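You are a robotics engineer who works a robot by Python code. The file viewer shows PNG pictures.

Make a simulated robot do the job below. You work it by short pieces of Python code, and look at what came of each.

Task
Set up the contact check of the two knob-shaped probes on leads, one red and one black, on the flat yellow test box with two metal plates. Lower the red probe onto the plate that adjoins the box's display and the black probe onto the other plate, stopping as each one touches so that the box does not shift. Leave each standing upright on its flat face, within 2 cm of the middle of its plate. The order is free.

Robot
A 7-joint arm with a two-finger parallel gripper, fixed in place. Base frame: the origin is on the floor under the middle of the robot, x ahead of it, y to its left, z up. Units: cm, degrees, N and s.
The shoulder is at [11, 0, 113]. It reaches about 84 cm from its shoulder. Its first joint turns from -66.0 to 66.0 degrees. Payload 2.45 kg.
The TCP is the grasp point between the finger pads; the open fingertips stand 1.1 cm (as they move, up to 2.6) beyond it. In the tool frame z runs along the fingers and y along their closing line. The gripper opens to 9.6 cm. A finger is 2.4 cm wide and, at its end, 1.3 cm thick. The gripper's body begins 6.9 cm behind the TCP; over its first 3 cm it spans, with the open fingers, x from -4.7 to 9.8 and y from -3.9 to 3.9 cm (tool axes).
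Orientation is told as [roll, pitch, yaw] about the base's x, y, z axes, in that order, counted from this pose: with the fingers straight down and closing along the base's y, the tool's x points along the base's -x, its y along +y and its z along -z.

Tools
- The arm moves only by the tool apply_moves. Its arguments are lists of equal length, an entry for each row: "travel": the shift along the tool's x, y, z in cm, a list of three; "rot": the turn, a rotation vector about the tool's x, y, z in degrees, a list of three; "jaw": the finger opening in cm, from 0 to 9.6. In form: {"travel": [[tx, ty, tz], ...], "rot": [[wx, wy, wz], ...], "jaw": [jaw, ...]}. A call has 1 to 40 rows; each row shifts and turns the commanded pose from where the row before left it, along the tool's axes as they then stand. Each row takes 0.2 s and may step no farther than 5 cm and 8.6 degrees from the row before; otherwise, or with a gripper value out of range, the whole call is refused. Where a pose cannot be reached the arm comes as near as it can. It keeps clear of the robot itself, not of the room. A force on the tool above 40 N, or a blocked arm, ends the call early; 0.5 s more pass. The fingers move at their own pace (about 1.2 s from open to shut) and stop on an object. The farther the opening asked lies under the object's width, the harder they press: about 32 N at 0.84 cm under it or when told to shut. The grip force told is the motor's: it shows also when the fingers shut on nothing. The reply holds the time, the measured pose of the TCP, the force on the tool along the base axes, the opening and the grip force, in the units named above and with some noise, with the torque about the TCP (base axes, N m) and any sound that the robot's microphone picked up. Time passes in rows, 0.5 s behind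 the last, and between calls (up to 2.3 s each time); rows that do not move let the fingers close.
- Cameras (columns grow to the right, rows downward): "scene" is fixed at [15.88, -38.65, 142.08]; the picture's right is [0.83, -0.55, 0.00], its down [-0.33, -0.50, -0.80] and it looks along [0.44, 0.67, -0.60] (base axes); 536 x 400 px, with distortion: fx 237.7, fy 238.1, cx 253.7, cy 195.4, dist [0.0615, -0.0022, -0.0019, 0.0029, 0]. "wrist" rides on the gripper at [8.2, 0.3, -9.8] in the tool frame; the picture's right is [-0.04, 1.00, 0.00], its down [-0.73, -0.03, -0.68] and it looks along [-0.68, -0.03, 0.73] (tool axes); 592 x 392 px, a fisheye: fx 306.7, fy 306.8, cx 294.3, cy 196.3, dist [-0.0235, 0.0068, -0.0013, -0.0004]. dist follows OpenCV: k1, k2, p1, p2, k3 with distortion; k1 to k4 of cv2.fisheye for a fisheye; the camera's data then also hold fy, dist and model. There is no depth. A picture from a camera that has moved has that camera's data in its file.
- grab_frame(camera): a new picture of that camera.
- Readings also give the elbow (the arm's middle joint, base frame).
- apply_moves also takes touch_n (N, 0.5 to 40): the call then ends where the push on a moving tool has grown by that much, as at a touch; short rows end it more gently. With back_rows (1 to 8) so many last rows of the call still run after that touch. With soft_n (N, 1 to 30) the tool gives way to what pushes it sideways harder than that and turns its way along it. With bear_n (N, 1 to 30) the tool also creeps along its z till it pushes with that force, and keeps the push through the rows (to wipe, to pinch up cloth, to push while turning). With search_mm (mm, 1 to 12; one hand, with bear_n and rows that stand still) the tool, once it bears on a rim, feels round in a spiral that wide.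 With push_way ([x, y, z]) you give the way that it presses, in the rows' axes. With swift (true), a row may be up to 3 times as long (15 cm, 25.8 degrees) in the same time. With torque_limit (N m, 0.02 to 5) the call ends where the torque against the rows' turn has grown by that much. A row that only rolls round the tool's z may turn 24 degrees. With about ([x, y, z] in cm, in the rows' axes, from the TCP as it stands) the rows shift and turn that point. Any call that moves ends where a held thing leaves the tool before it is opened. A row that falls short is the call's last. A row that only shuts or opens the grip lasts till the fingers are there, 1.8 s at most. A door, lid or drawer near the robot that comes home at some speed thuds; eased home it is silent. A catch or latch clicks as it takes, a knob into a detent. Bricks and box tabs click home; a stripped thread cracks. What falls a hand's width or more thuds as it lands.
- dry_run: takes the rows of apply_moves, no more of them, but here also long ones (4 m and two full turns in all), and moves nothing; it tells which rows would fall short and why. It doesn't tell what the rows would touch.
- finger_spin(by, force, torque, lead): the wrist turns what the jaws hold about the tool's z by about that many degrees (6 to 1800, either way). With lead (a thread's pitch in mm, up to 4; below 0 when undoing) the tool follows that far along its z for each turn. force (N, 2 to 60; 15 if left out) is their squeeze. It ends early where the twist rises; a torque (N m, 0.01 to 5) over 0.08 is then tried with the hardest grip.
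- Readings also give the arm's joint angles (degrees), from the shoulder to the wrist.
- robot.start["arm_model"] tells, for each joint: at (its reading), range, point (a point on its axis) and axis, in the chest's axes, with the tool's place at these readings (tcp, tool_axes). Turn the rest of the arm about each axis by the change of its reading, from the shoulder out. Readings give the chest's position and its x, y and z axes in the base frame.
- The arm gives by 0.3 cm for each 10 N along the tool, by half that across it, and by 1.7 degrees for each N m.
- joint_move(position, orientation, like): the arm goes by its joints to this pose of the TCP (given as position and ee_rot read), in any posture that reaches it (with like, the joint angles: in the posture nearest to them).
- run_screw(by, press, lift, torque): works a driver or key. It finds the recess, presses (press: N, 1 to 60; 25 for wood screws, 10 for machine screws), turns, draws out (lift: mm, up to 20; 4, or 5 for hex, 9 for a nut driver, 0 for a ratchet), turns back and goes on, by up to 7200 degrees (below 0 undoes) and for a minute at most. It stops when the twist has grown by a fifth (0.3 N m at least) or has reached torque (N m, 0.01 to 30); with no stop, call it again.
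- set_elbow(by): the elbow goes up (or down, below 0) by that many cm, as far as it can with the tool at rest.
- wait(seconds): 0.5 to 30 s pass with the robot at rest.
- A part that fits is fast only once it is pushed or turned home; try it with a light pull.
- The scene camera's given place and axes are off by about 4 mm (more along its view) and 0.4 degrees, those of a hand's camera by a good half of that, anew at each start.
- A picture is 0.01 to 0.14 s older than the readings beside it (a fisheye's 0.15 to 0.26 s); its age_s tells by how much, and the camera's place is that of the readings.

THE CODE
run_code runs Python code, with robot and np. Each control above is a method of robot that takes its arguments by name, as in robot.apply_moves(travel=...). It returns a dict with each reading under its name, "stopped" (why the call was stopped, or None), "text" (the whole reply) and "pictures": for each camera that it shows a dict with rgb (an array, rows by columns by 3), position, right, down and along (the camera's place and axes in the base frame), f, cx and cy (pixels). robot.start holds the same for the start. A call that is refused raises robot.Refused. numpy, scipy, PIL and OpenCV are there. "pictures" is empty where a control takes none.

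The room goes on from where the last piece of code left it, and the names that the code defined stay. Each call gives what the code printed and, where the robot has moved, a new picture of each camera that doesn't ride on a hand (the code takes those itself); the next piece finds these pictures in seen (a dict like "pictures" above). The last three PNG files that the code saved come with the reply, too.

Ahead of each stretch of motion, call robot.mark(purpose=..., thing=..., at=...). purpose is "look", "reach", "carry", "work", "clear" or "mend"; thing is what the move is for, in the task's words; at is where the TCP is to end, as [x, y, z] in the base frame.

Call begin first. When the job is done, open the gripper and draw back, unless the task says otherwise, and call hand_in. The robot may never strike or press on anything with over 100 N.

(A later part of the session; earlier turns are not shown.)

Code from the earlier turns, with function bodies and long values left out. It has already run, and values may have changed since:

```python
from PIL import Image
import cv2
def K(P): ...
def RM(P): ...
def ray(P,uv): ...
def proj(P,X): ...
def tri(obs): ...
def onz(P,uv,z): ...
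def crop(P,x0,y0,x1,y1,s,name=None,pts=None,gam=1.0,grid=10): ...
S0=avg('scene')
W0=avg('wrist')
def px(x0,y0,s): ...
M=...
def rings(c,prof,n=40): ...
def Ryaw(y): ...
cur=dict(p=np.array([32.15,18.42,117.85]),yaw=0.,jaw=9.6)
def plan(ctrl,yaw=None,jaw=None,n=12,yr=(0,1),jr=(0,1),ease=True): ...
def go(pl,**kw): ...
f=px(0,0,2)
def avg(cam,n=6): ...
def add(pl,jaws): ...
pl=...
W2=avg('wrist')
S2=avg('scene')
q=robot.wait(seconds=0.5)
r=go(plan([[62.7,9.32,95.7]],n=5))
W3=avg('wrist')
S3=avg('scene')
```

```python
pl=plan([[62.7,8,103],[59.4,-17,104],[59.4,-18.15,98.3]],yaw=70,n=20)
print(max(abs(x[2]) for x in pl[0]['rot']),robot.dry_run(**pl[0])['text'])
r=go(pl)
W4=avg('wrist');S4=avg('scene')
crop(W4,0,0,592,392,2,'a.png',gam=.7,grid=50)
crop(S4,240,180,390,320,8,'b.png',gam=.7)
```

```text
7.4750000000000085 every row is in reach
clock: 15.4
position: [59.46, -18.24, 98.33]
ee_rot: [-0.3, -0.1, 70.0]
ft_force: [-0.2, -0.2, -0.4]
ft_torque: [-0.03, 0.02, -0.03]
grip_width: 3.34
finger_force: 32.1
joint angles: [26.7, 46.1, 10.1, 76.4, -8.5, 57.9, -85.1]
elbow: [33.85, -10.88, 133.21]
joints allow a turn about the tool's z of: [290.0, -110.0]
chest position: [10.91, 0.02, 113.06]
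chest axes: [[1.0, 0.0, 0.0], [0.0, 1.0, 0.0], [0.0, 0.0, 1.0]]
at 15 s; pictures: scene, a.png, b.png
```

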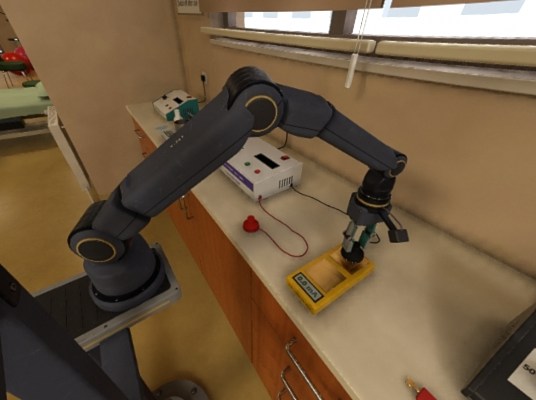

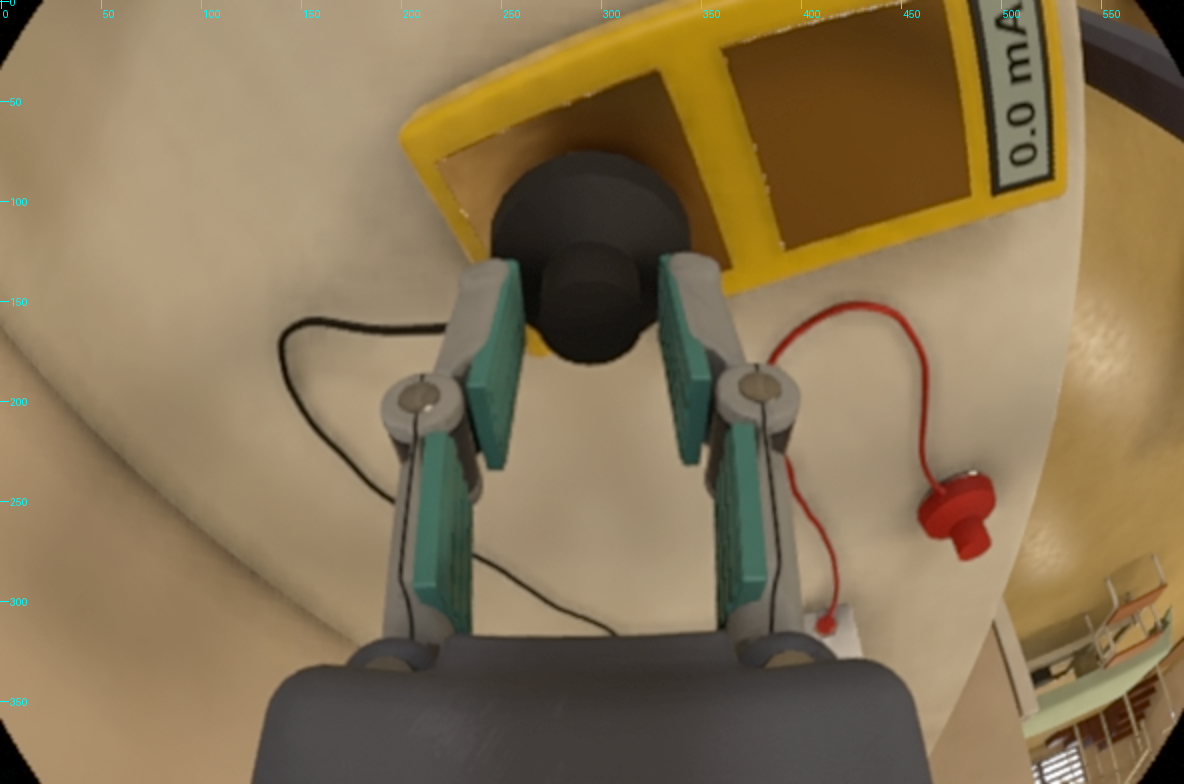

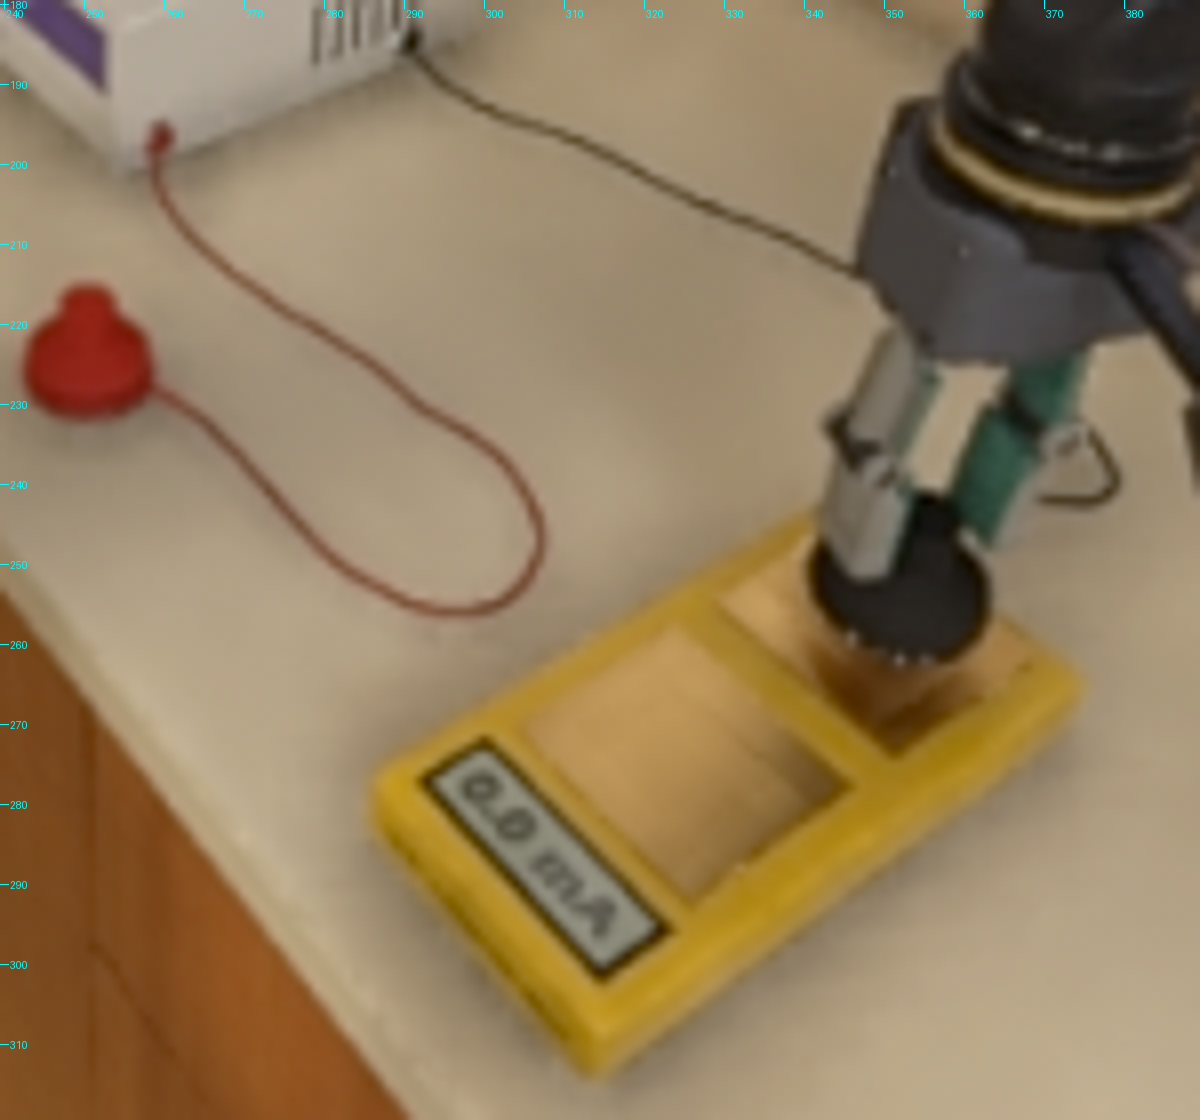

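```python
for k,uv in dict(p2NR=(660,69),p2NL=(733,268),p1FR=(722,48),p1FL=(784,251),p1NL=(972,196),dispFL=(992,198),dispNL=(1056,181)).items():
    print(k,tri([(S0,M[k][0]),(W0,M[k][1]),(W4,f(*uv))]),onz(W4,f(*uv),91.1))
print(onz(W4,f(437,161),91.1))
print('red',tri([(S0,M['redtop'][0]),(W0,M['redtop'][1]),(W4,f(975,549))]))
crop(W4,440,220,520,290,12,'a.png',gam=.7)
```

```text
p2NR (array([ 56.02, -21.7 ,  90.94]), [array([-0.1,  0.1]), array([0.2, 0.3]), array([ 0.5, -0.8])]) [ 56.07 -21.7   91.1 ]
p2NL (array([ 55.95, -14.59,  91.02]), [array([-0.1,  0.2]), array([0.1, 0.4]), array([ 0.1, -0.1])]) [ 55.96 -14.64  91.1 ]
p1FR (array([ 54.18, -21.68,  90.97]), [array([0.1, 0.2]), array([0.2, 0.2]), array([0.7, 0.3])]) [ 54.23 -21.74  91.1 ]
p1FL (array([ 54.11, -14.55,  90.98]), [array([0.2, 0.2]), array([0.2, 0.1]), array([0.6, 0.7])]) [ 54.16 -14.7   91.1 ]
p1NL (array([ 46.97, -14.69,  90.97]), [array([-0.3,  0.3]), array([-0.2,  0.5]), array([-0.6,  0.4])]) [ 46.99 -14.79  91.1 ]
dispFL (array([ 46.  , -14.31,  90.91]), [array([-0. ,  0.4]), array([0.1, 0.4]), array([0.3, 0.7])]) [ 46.14 -14.51  91.1 ]
dispNL (array([ 43.03, -14.34,  90.91]), [array([-0.2,  0.4]), array([-0.3,  0.4]), array([-0.7,  0.9])]) [ 43.12 -14.54  91.1 ]
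[ 63.08 -21.63  91.1 ]
red (array([45.78,  8.59, 92.05]), [array([-0.6,  0.3]), array([-1.2, -0.3]), array([-1.9,  1.6])])
at 15 s; pictures: a.png
```

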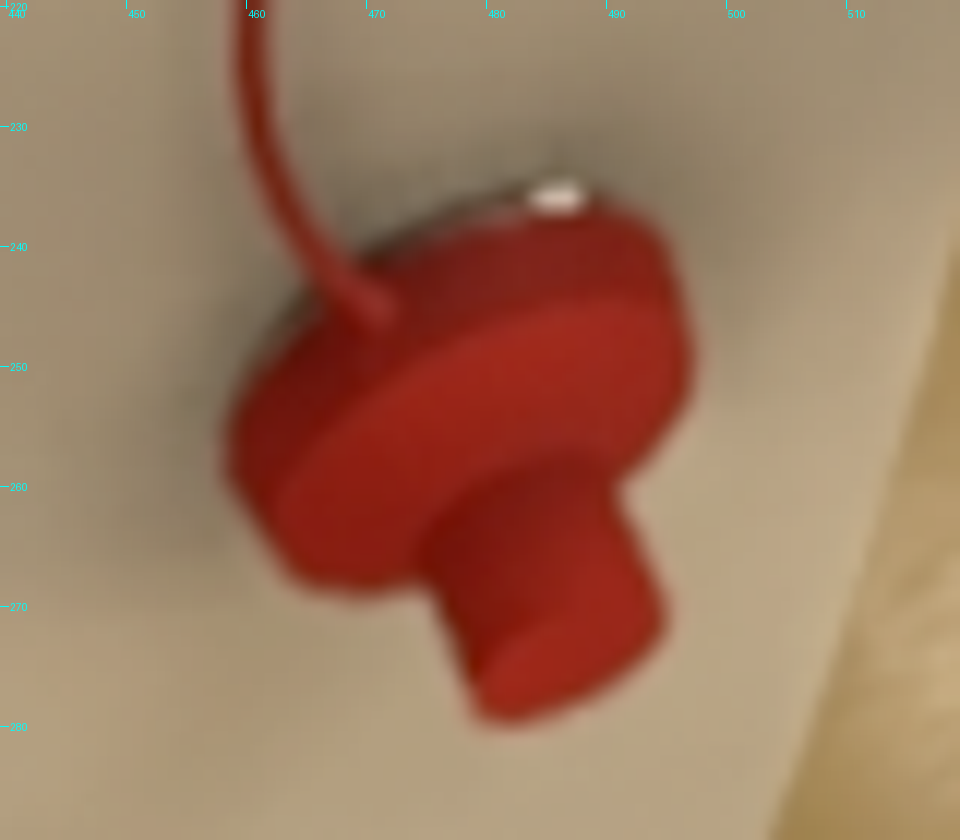

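```python
def lower(steps,tn=1.5):
    pl=(dict(travel=[[0,0,s] for s in steps],rot=[[0,0,0]]*len(steps),jaw=[cur['jaw']]*len(steps)),dict(p=cur['p']-[0,0,sum(steps)]))
    return go(pl,touch_n=tn)
robot.mark(purpose='carry',thing='black probe',at=[59.45,-18.2,96.5])
r=lower([.3,.4,.3,.2]+[.1]*11)
W5=avg('wrist');S5=avg('scene')
crop(W5,170,20,420,230,5,'a.png',gam=.6)
crop(S5,280,215,390,320,10,'b.png',gam=.7)
```

```text
STOP stopped in row 10: the force on the tool changed by as much as was asked; the commanded pose now lies on the row's line, as far along as the tool got
clock: 17.8
position: [59.35, -18.14, 96.65]
ee_rot: [-0.3, -0.1, 69.9]
ft_force: [-0.3, -0.4, -0.1]
ft_torque: [-0.04, 0.01, 0.03]
grip_width: 3.34
finger_force: 32.3
joint angles: [26.6, 47.4, 9.9, 77.3, -8.7, 55.7, -84.8]
elbow: [33.95, -10.92, 132.85]
joints allow a turn about the tool's z of: [300.0, -110.0]
chest position: [10.91, 0.02, 113.06]
chest axes: [[1.0, 0.0, 0.0], [0.0, 1.0, 0.0], [0.0, 0.0, 1.0]]
stopped in row 10: the force on the tool changed by as much as was asked; the commanded pose now lies on the row's line, as far along as the tool got
at 18 s; pictures: scene, a.png, b.png
```

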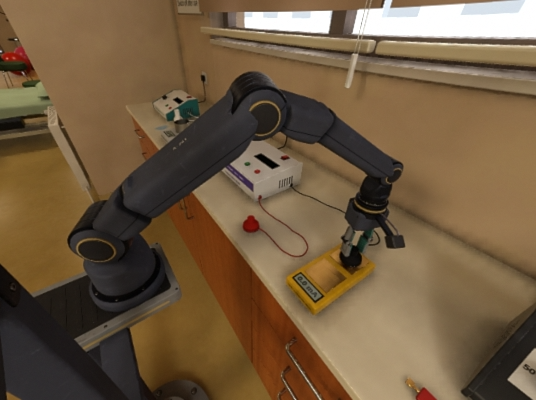

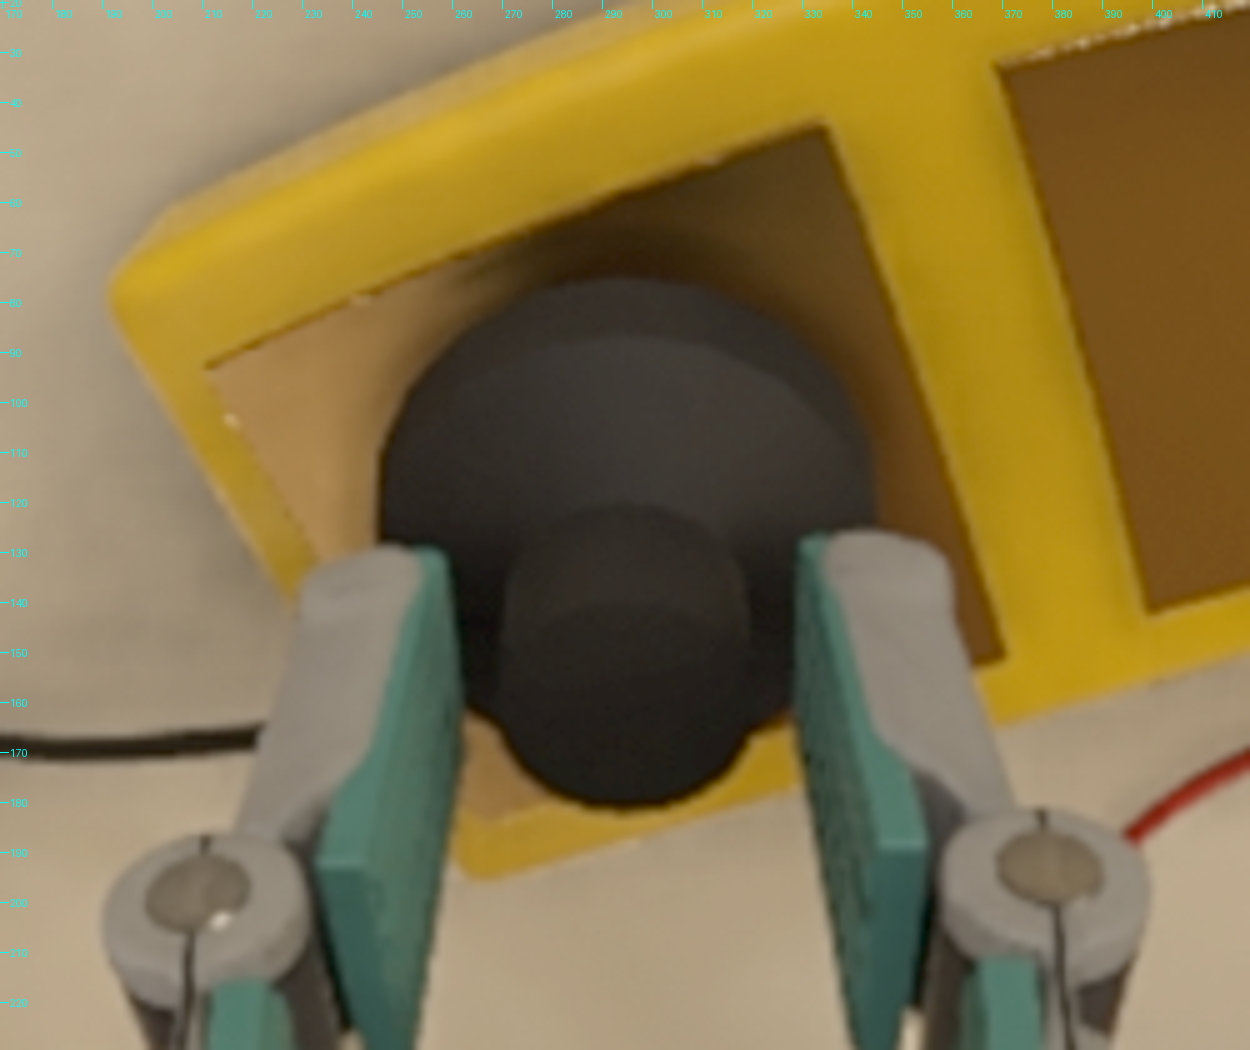

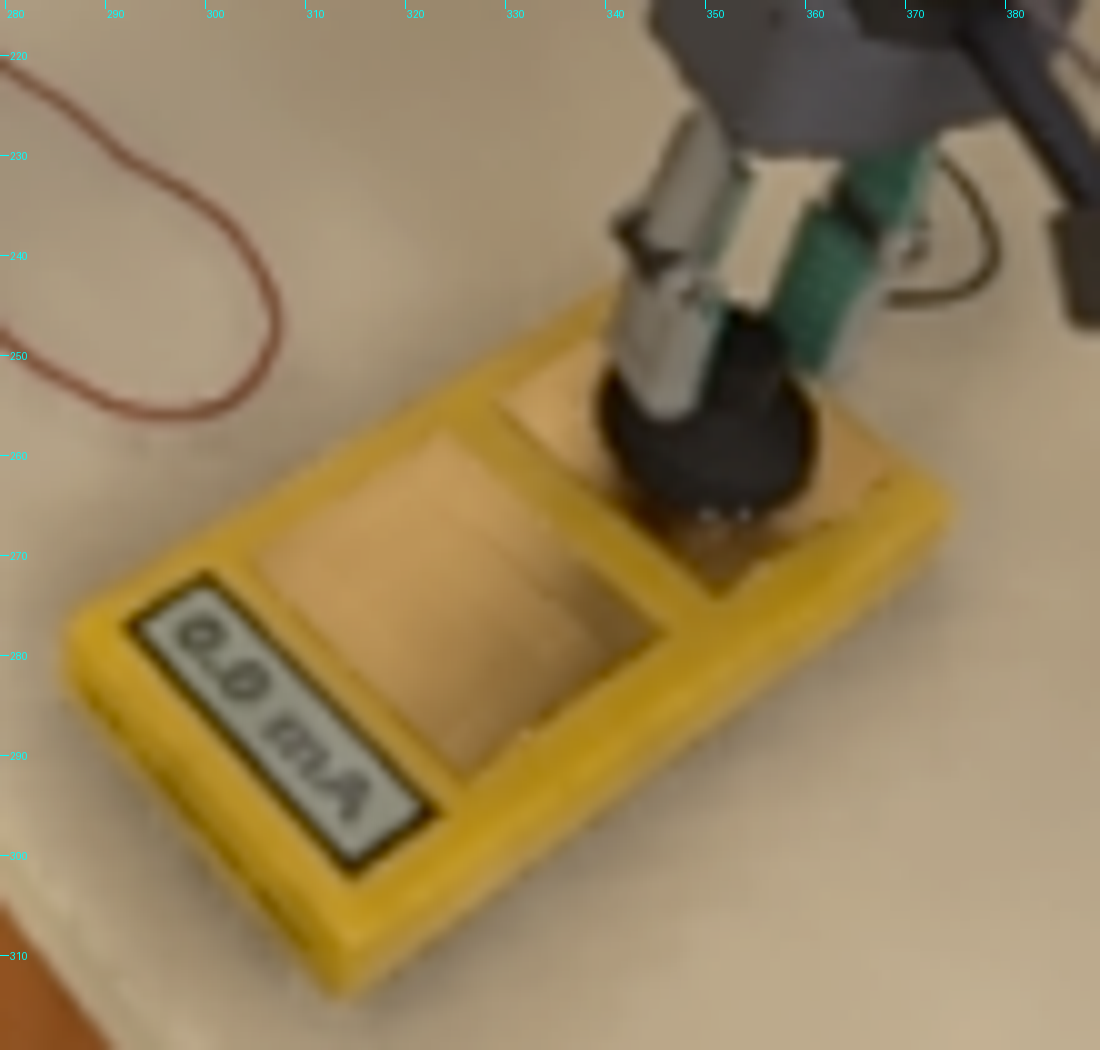

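```python
x,y,z=cur['p']
robot.mark(purpose='clear',thing='black probe',at=[x,y,100.5])
pl=plan([[x,y,100.5]],n=5);
pl[0]['travel']=[[0,0,0]]*4+pl[0]['travel'];pl[0]['rot']=[[0,0,0]]*4+pl[0]['rot'];pl[0]['jaw']=[4.2,5.6,5.6,5.6]+[5.6]*5;pl[1]['jaw']=5.6
r=go(pl)
W6=avg('wrist',3)
if not r['stopped']:
    robot.mark(purpose='reach',thing='red probe',at=[45.95,8.68,97])
    r=go(plan([[57,-13,103],[45.95,7,104],[45.95,8.68,97]],yaw=-30,n=18))
W7=avg('wrist');S7=avg('scene')
crop(W6,150,0,450,220,4,'a.png',gam=.6)
prof=[(2.6,0.2),(2.6,1.6),(1.15,2.5),(1.15,4.2)]
crop(W7,200,20,400,220,6,'b.png',gam=.7,pts=proj(W7,rings([45.95,8.68,88],prof)))
crop(S7,230,180,390,320,7,'c.png',gam=.7)
```

```text
clock: 20.9
position: [59.48, -18.18, 100.55]
ee_rot: [-0.3, -0.1, 69.9]
ft_force: [-0.3, -0.3, 0.5]
ft_torque: [-0.01, 0.01, 0.01]
grip_width: 5.6
finger_force: 0.0
joint angles: [26.8, 44.2, 10.4, 75.3, -8.2, 60.9, -85.2]
elbow: [33.35, -10.6, 134.01]
joints allow a turn about the tool's z of: [290.0, -110.0]
chest position: [10.91, 0.02, 113.06]
chest axes: [[1.0, 0.0, 0.0], [0.0, 1.0, 0.0], [0.0, 0.0, 1.0]]
clock: 24.9
position: [46.15, 8.64, 97.02]
ee_rot: [-0.3, -0.2, -29.8]
ft_force: [0.2, 0.2, 1.3]
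ft_torque: [0.02, -0.01, 0.02]
grip_width: 5.6
finger_force: 0.0
joint angles: [-19.3, 25.3, -6.4, 118.4, 4.2, 36.5, 39.9]
elbow: [26.3, 5.26, 141.03]
joints allow a turn about the tool's z of: [170.0, -270.0]
chest position: [10.91, 0.02, 113.06]
chest axes: [[1.0, 0.0, 0.0], [0.0, 1.0, 0.0], [0.0, 0.0, 1.0]]
at 25 s; pictures: scene, a.png, b.png, c.png
```

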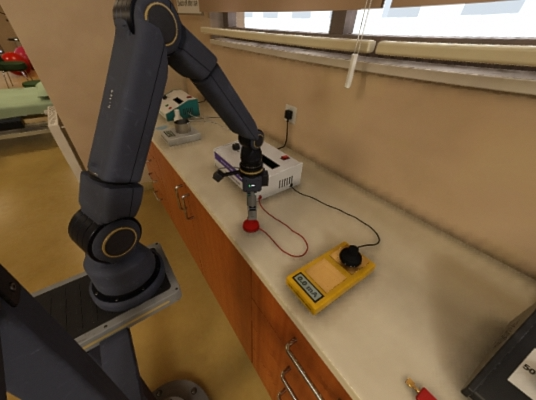

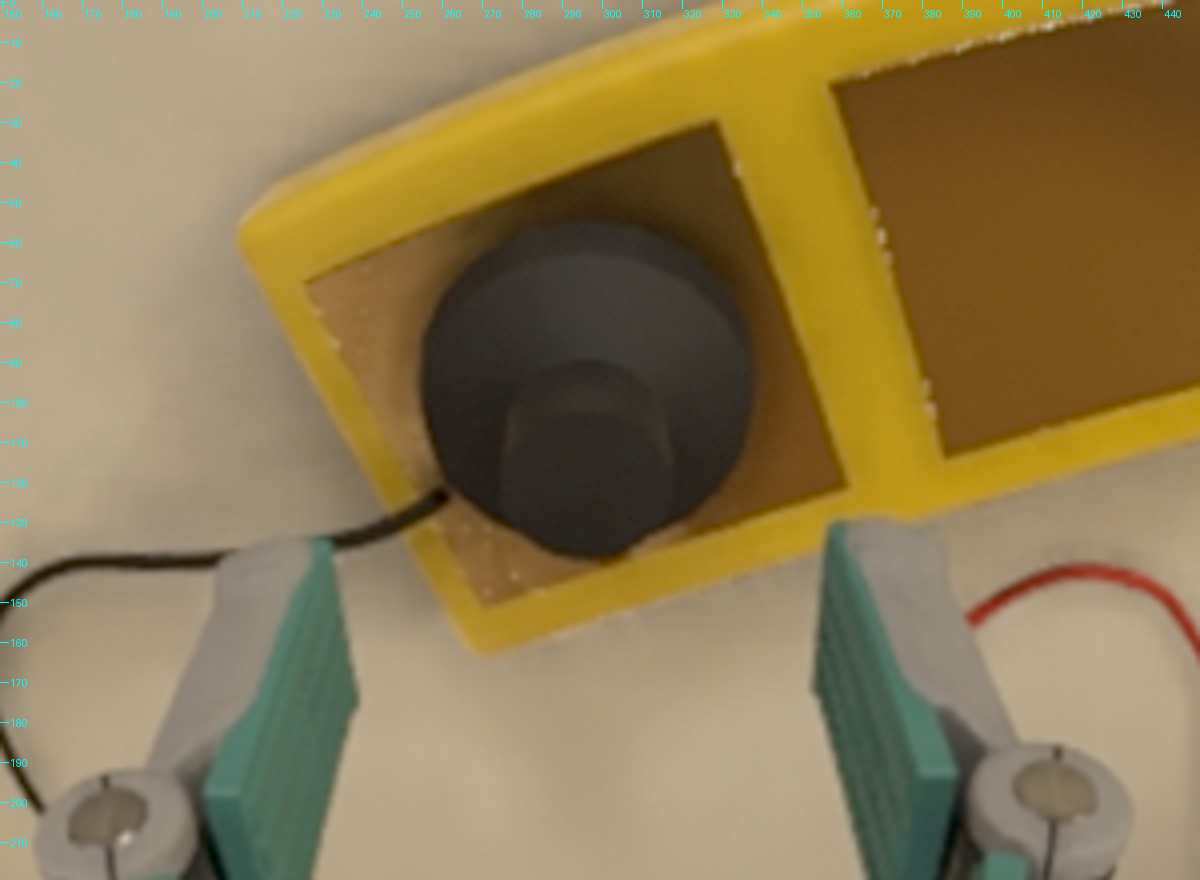

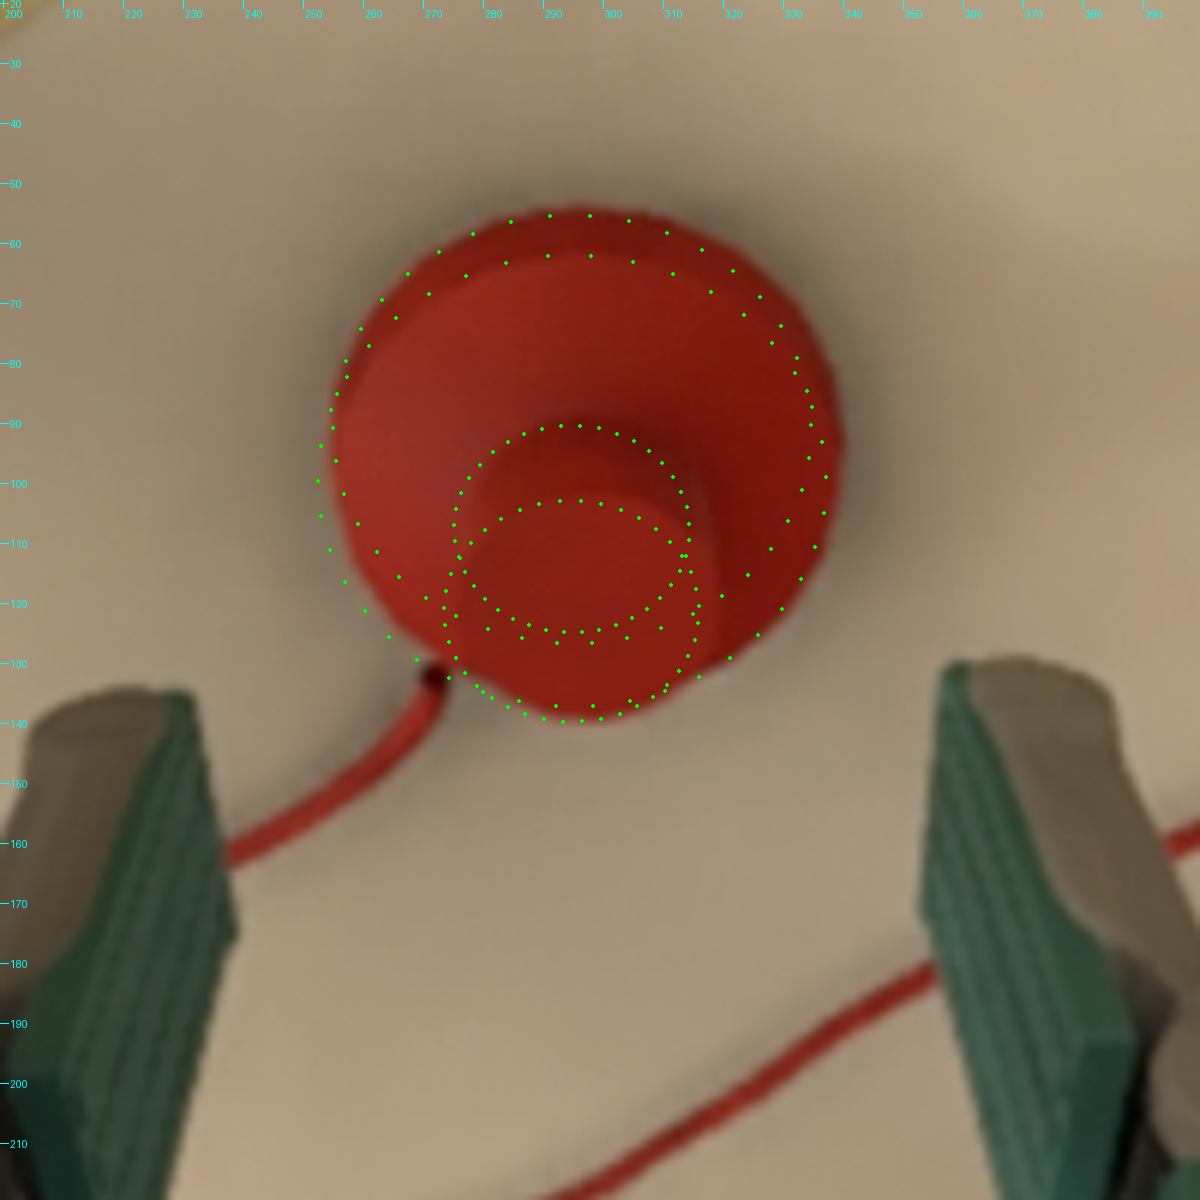

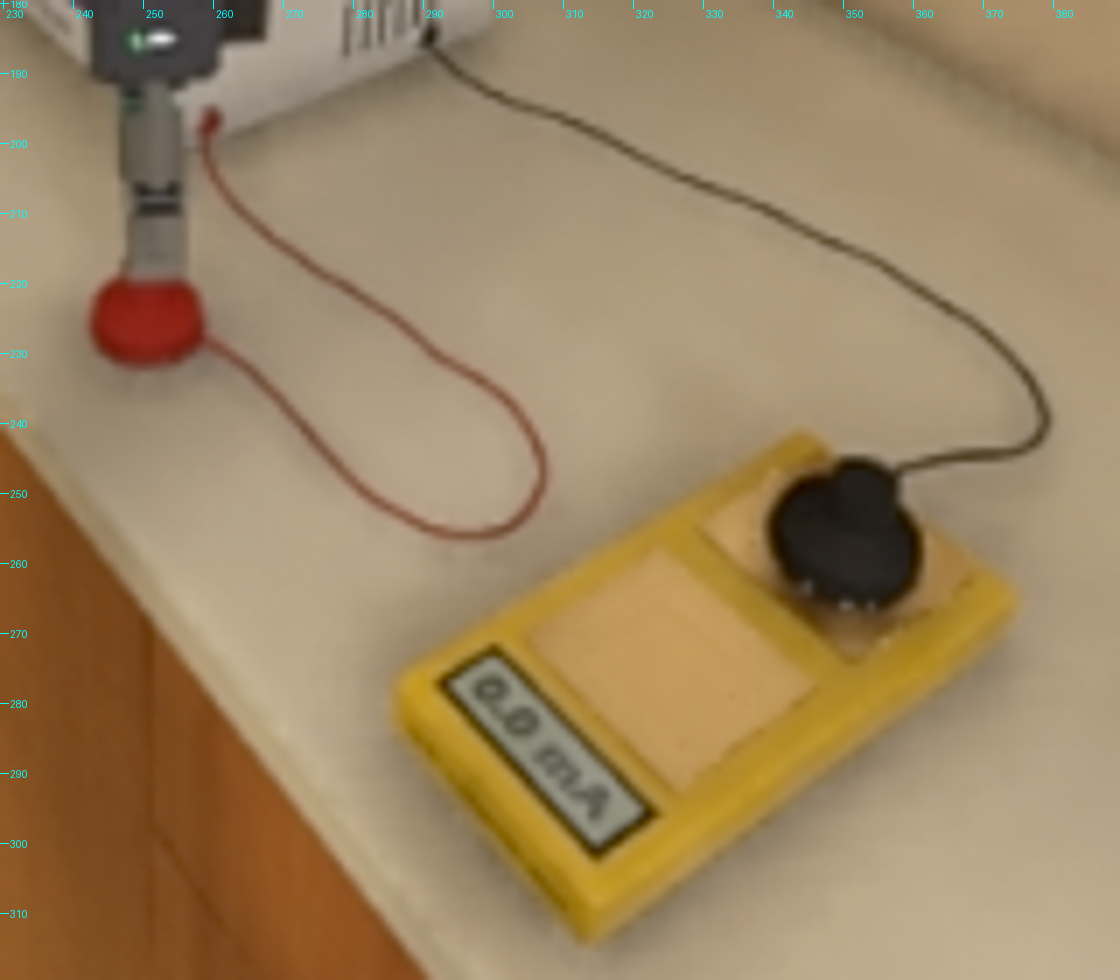

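```python
robot.mark(purpose='reach',thing='red probe',at=[45.95,8.8,93.45])
r=go(add(plan([[45.83,8.8,95.5],[45.83,8.8,93.45]],jaw=4.9,n=6),[1.5,1.5,1.5]))
W8=avg('wrist')
crop(W8,170,50,420,260,5,'a.png',gam=.7)
```

```text
clock: 27.5
position: [45.91, 8.73, 93.52]
ee_rot: [0.1, -0.1, -29.9]
ft_force: [-0.1, 0.4, 0.2]
mean force: [-0.26, 0.3, -0.24]
ft_torque: [0.01, 0.03, 0.0]
grip_width: 3.52
finger_force: 32.2
joint angles: [-18.7, 30.2, -5.5, 119.6, 5.3, 30.3, 39.3]
elbow: [28.63, 5.74, 139.41]
joints allow a turn about the tool's z of: [180.0, -270.0]
chest position: [10.91, 0.02, 113.06]
chest axes: [[1.0, 0.0, 0.0], [0.0, 1.0, 0.0], [0.0, 0.0, 1.0]]
at 28 s; pictures: scene, a.png
```

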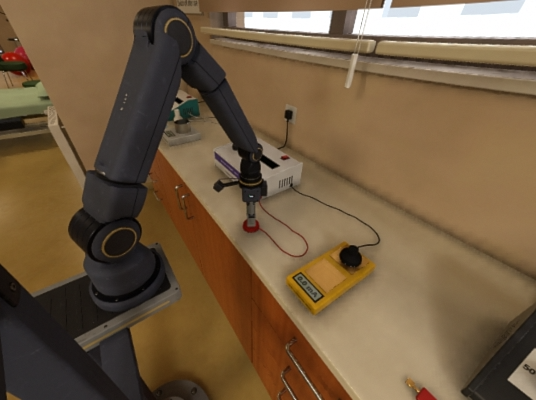

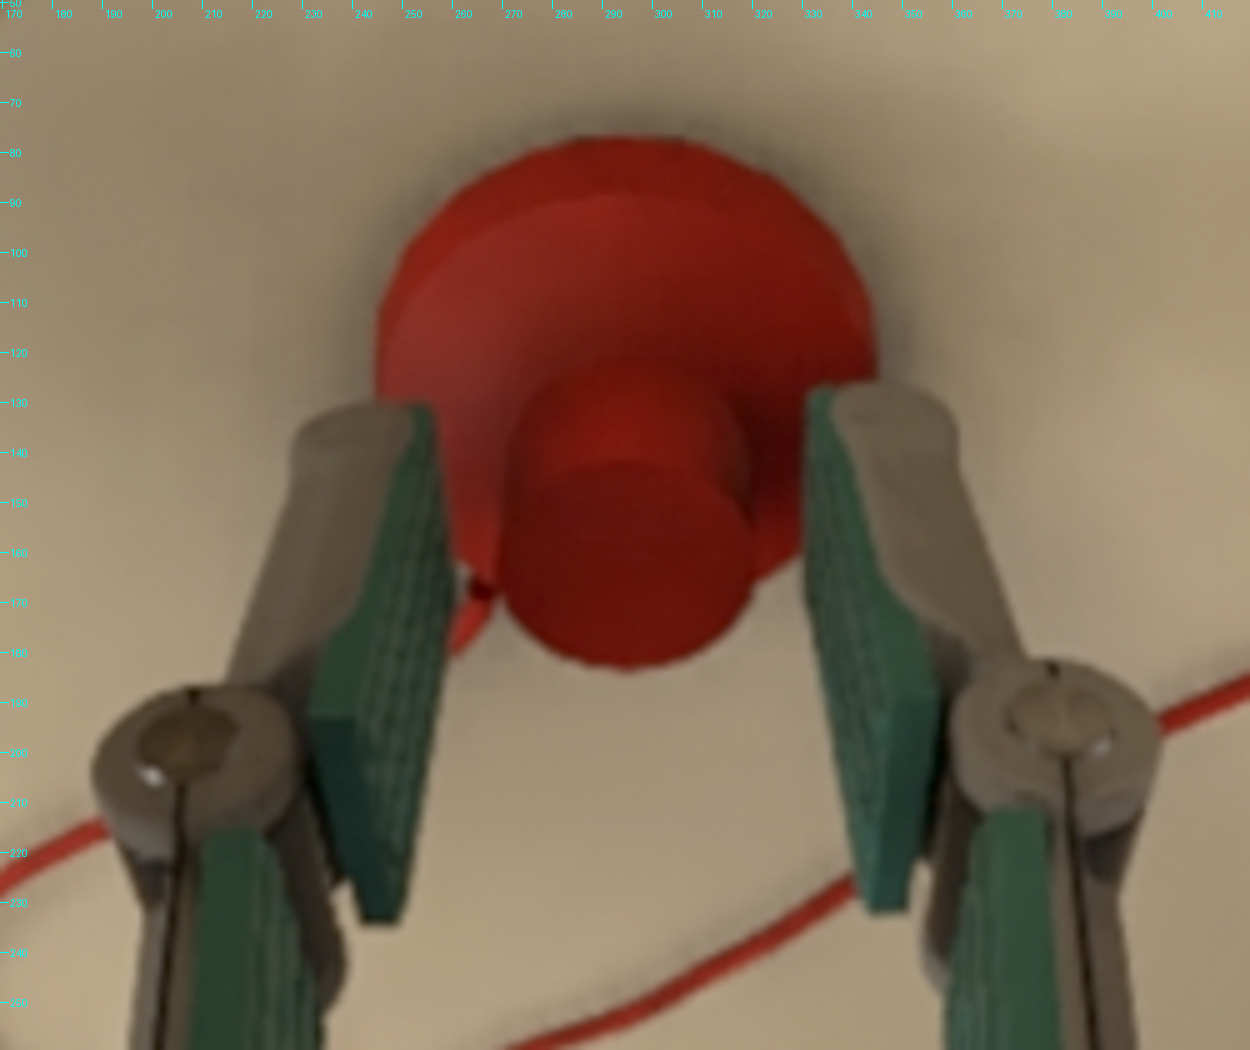

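```python
robot.mark(purpose='carry',thing='red probe',at=[50.55,-18.2,96.5])
pl=plan([[45.83,8.8,105],[50.45,-17,104],[50.45,-18.15,98.2]],yaw=80,n=23,yr=(0.08,0.97))
print(max(abs(x[2]) for x in pl[0]['rot']),robot.dry_run(**pl[0])['text'])
r=go(pl)
W9=avg('wrist');S9=avg('scene')
crop(W9,0,0,592,392,2,'a.png',gam=.7,grid=50,pts=proj(W9,[[47,-14.65,91],[54.1,-14.6,91],[54.1,-21.7,91],[47,-21.75,91]]))
crop(S9,240,180,390,320,8,'b.png',gam=.7)
```

```text
8.040265711554405 every row is in reach
clock: 32.7
position: [50.55, -18.24, 98.11]
ee_rot: [0.2, 0.0, 79.8]
ft_force: [-0.5, -0.7, -0.8]
ft_torque: [0.01, 0.04, 0.0]
grip_width: 3.52
finger_force: 32.0
joint angles: [32.6, 33.9, 10.7, 100.1, -8.2, 47.0, -97.9]
elbow: [28.38, -10.46, 138.42]
joints allow a turn about the tool's z of: [320.0, -100.0]
chest position: [10.91, 0.02, 113.06]
chest axes: [[1.0, 0.0, 0.0], [0.0, 1.0, 0.0], [0.0, 0.0, 1.0]]
at 33 s; pictures: scene, a.png, b.png
```

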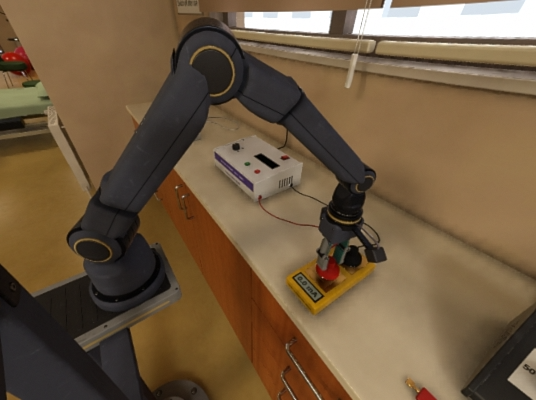

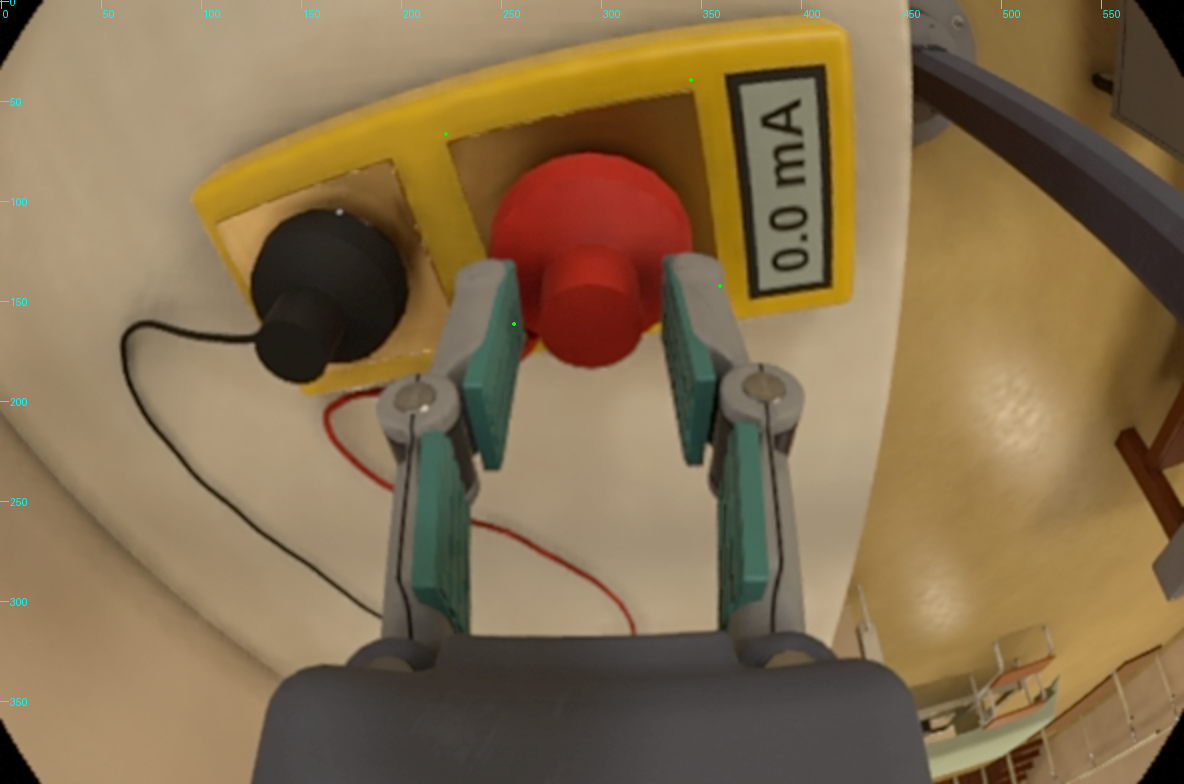

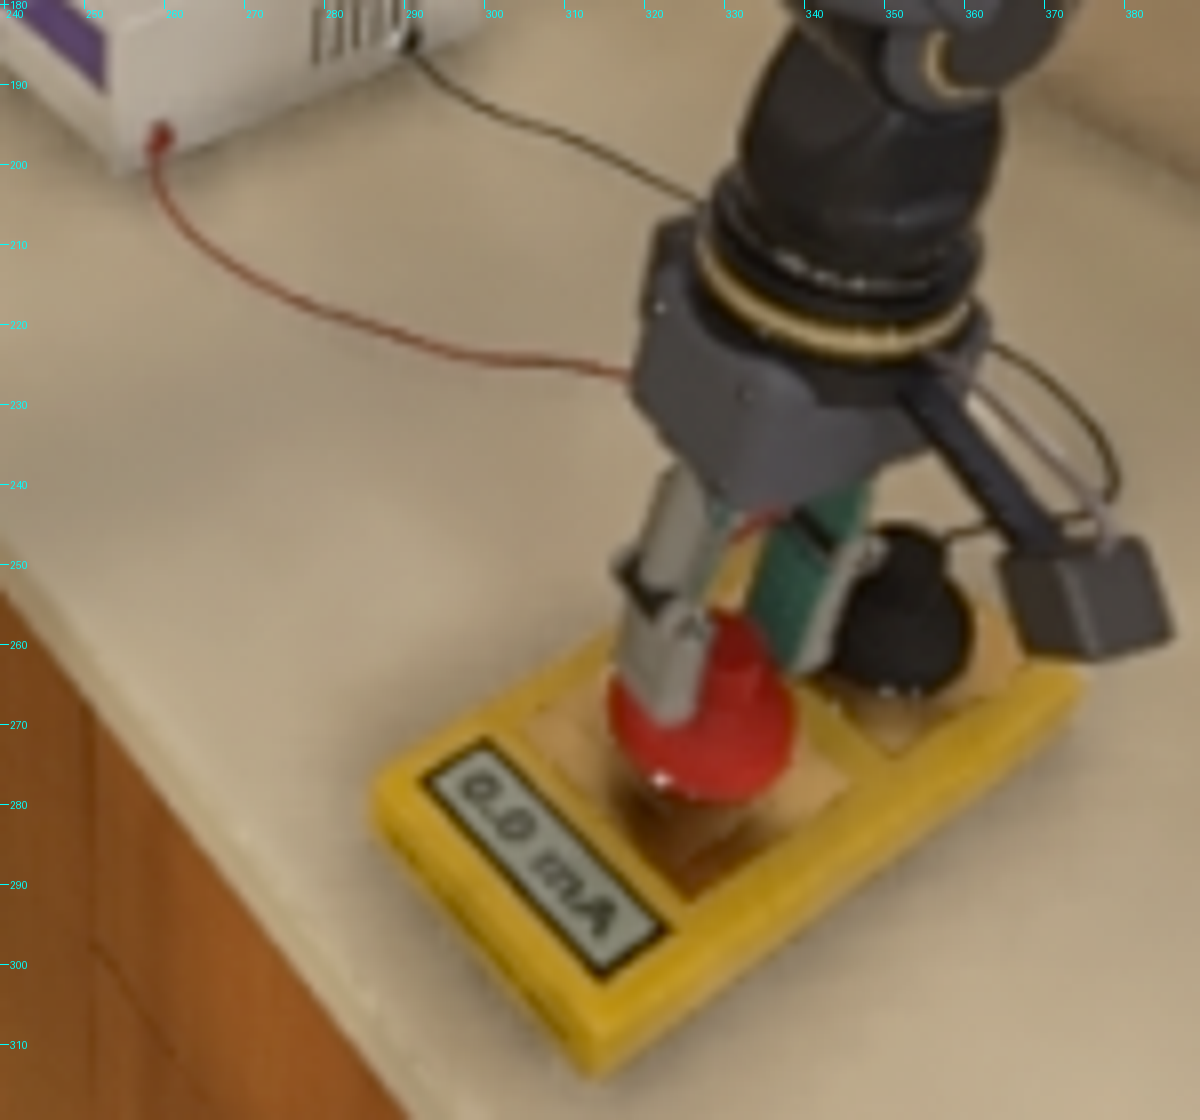

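```python
robot.mark(purpose='carry',thing='red probe',at=[50.5,-18.2,96.5])
r=lower([.3,.4,.3,.15]+[.1]*11)
W10=avg('wrist');S10=avg('scene')
crop(W10,170,20,420,230,5,'a.png',gam=.6)
crop(S10,280,215,390,320,10,'b.png',gam=.7)
```

```text
STOP stopped in row 10: the force on the tool changed by as much as was asked; the commanded pose now lies on the row's line, as far along as the tool got
clock: 35.2
position: [50.52, -18.13, 96.78]
ee_rot: [0.1, 0.0, 79.8]
ft_force: [-1.1, -0.2, 0.0]
ft_torque: [0.02, 0.0, 0.0]
grip_width: 3.52
finger_force: 32.2
joint angles: [32.4, 35.5, 10.4, 100.7, -8.6, 44.7, -97.5]
elbow: [29.15, -10.9, 137.79]
joints allow a turn about the tool's z of: [320.0, -100.0]
chest position: [10.91, 0.02, 113.06]
chest axes: [[1.0, 0.0, 0.0], [0.0, 1.0, 0.0], [0.0, 0.0, 1.0]]
stopped in row 10: the force on the tool changed by as much as was asked; the commanded pose now lies on the row's line, as far along as the tool got
at 35 s; pictures: scene, a.png, b.png
```

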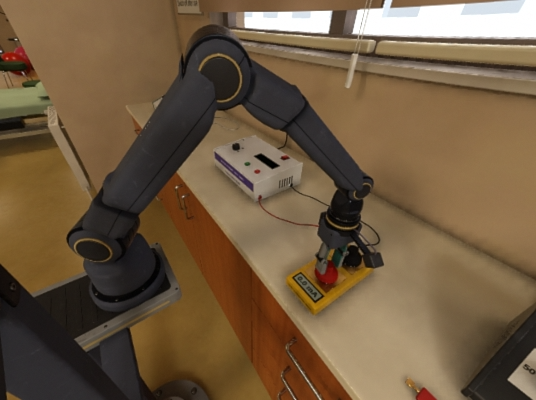

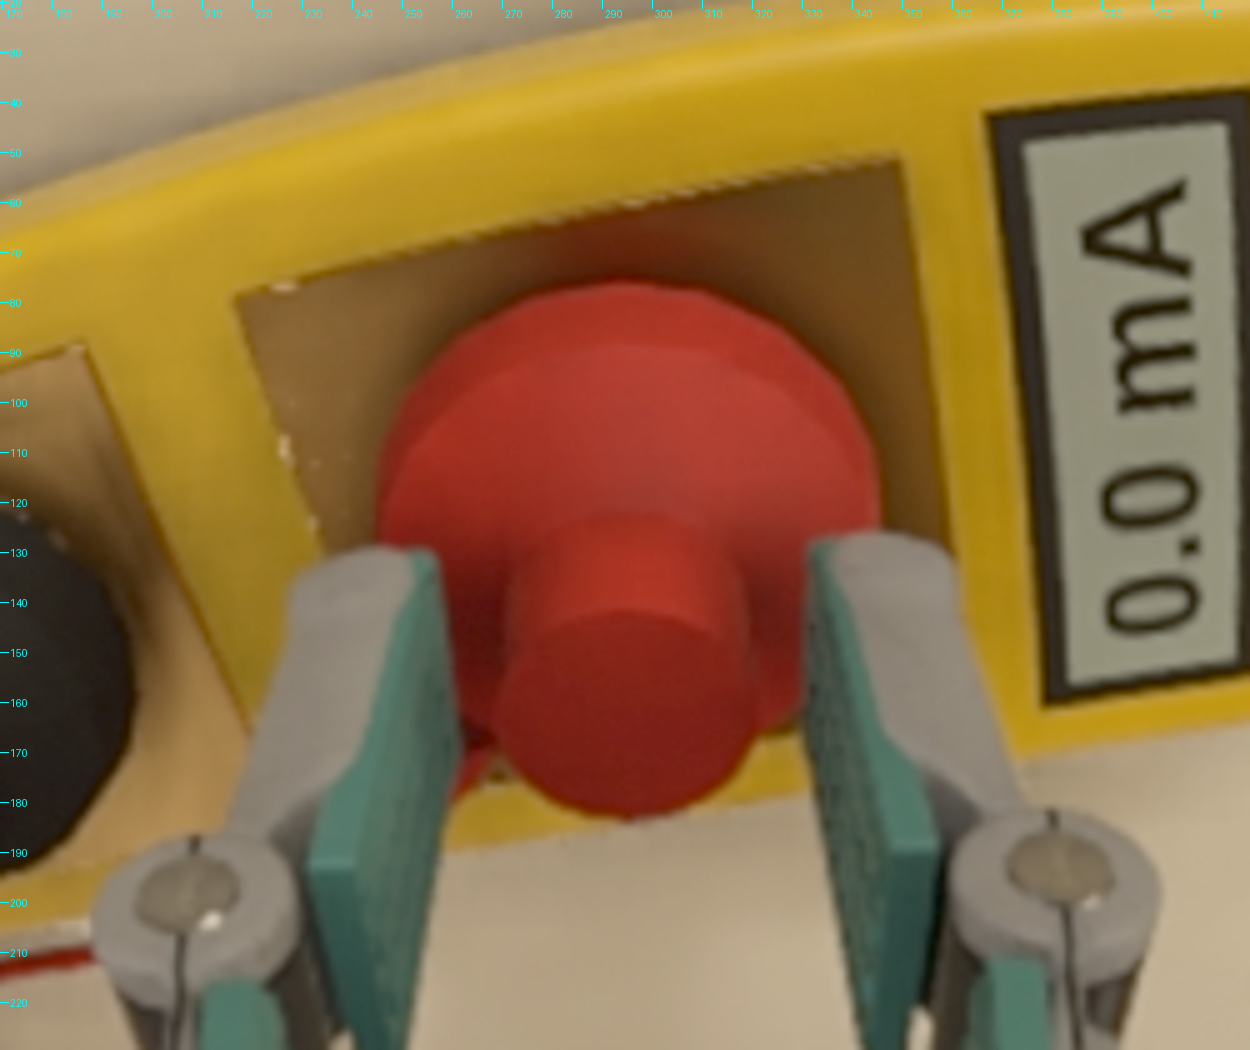

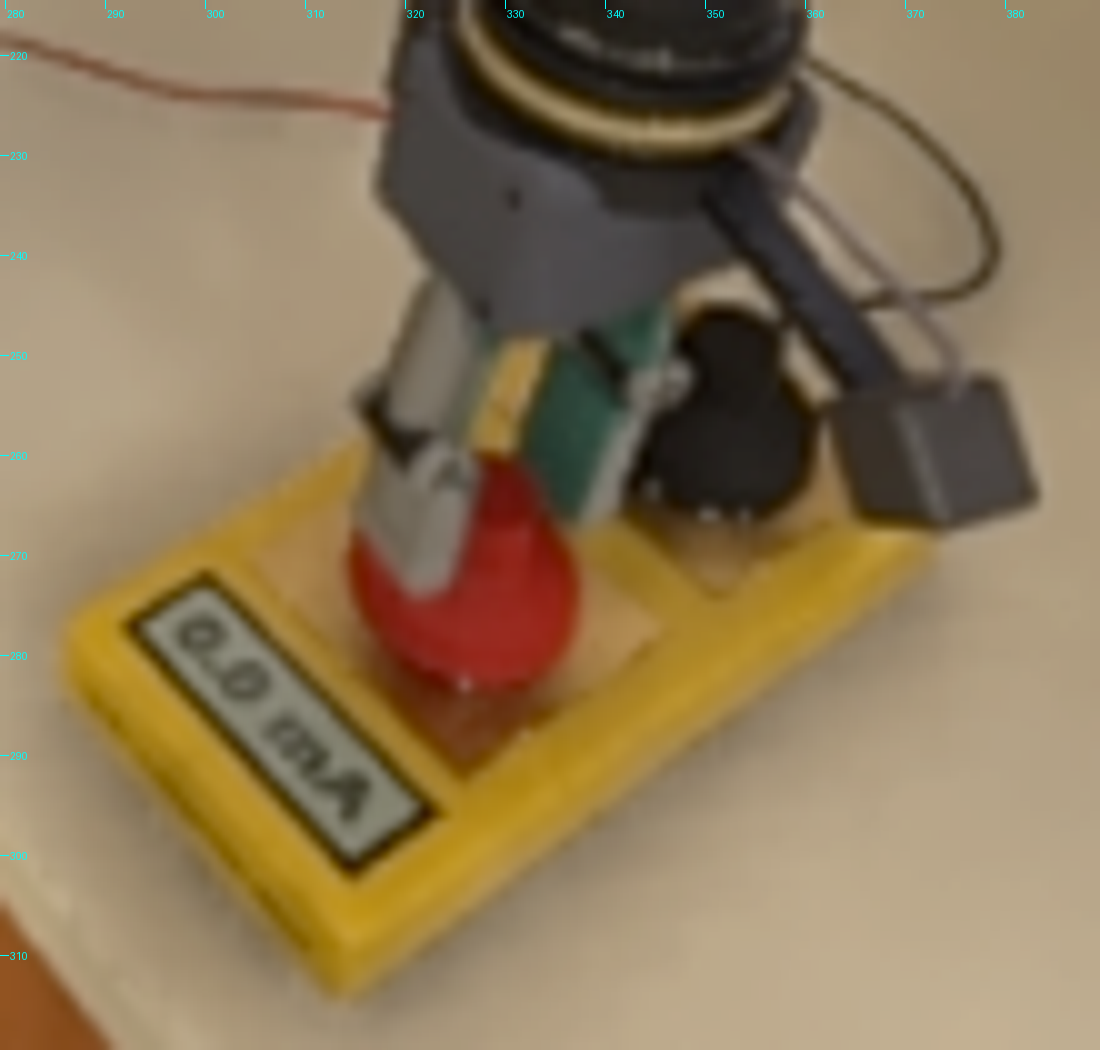

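```python
c5=px(170,20,5)
for P,a,b in[(W5,c5(206,369),c5(827,122)),(W10,c5(234,298),c5(901,157))]:
    z=P['position'][2]-15.4
    print(np.linalg.norm(onz(P,a,z)-onz(P,b,z)),P['position'])
```

```text
7.180488857853139 [ 56.26 -25.77 106.69]
7.1521587528366455 [ 48.75 -26.25 106.46]
at 35 s; pictures: none, as the robot has not moved
```

```python
def ortho(P,z,x0=40,x1=66,y0=-25,y1=-11,s=45):
    xs,ys=np.meshgrid(np.arange(x0,x1,1/s),np.arange(y1,y0,-1/s))
    u=proj(P,np.c_[xs.ravel(),ys.ravel(),np.full(xs.size,z)]).astype(np.float32)
    return cv2.remap(P['rgb'],u[:,0].reshape(xs.shape),u[:,1].reshape(xs.shape),cv2.INTER_CUBIC)
A=ortho(W5,W5['position'][2]-15.4);B=ortho(W10,W10['position'][2]-15.4)
Image.fromarray((255*(np.vstack([A,B])/255.)**.7).astype(np.uint8)).save('a.png')
from scipy.ndimage import gaussian_filter1d
from scipy.signal import find_peaks
for I in(A,B):
    for rows in[(185,205),(445,465)]:
        g=np.abs(gaussian_filter1d(I[rows[0]:rows[1]].astype(float).mean(0),2,axis=0,order=1)).sum(1)
        print(rows,find_peaks(g,height=2.5,distance=10)[0])
```

```text
(185, 205) [  79  109  137  152  175  231  253  273  310  636  718  738  797  808
  828 1004 1031 1053 1123 1137 1161]
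(445, 465) [   5   79   90  109  137  152  253  274  310  635  650  717  905 1043
 1071]
(185, 205) [  15   98  133  149  172  227  250  267  305  365  376  400  577  596
  622  659  733  831 1130]
(445, 465) [  14   29   97  111  133  149  171  250  268  308  633  711  883  897
  912 1040 1058]
at 35 s; pictures: a.png
```

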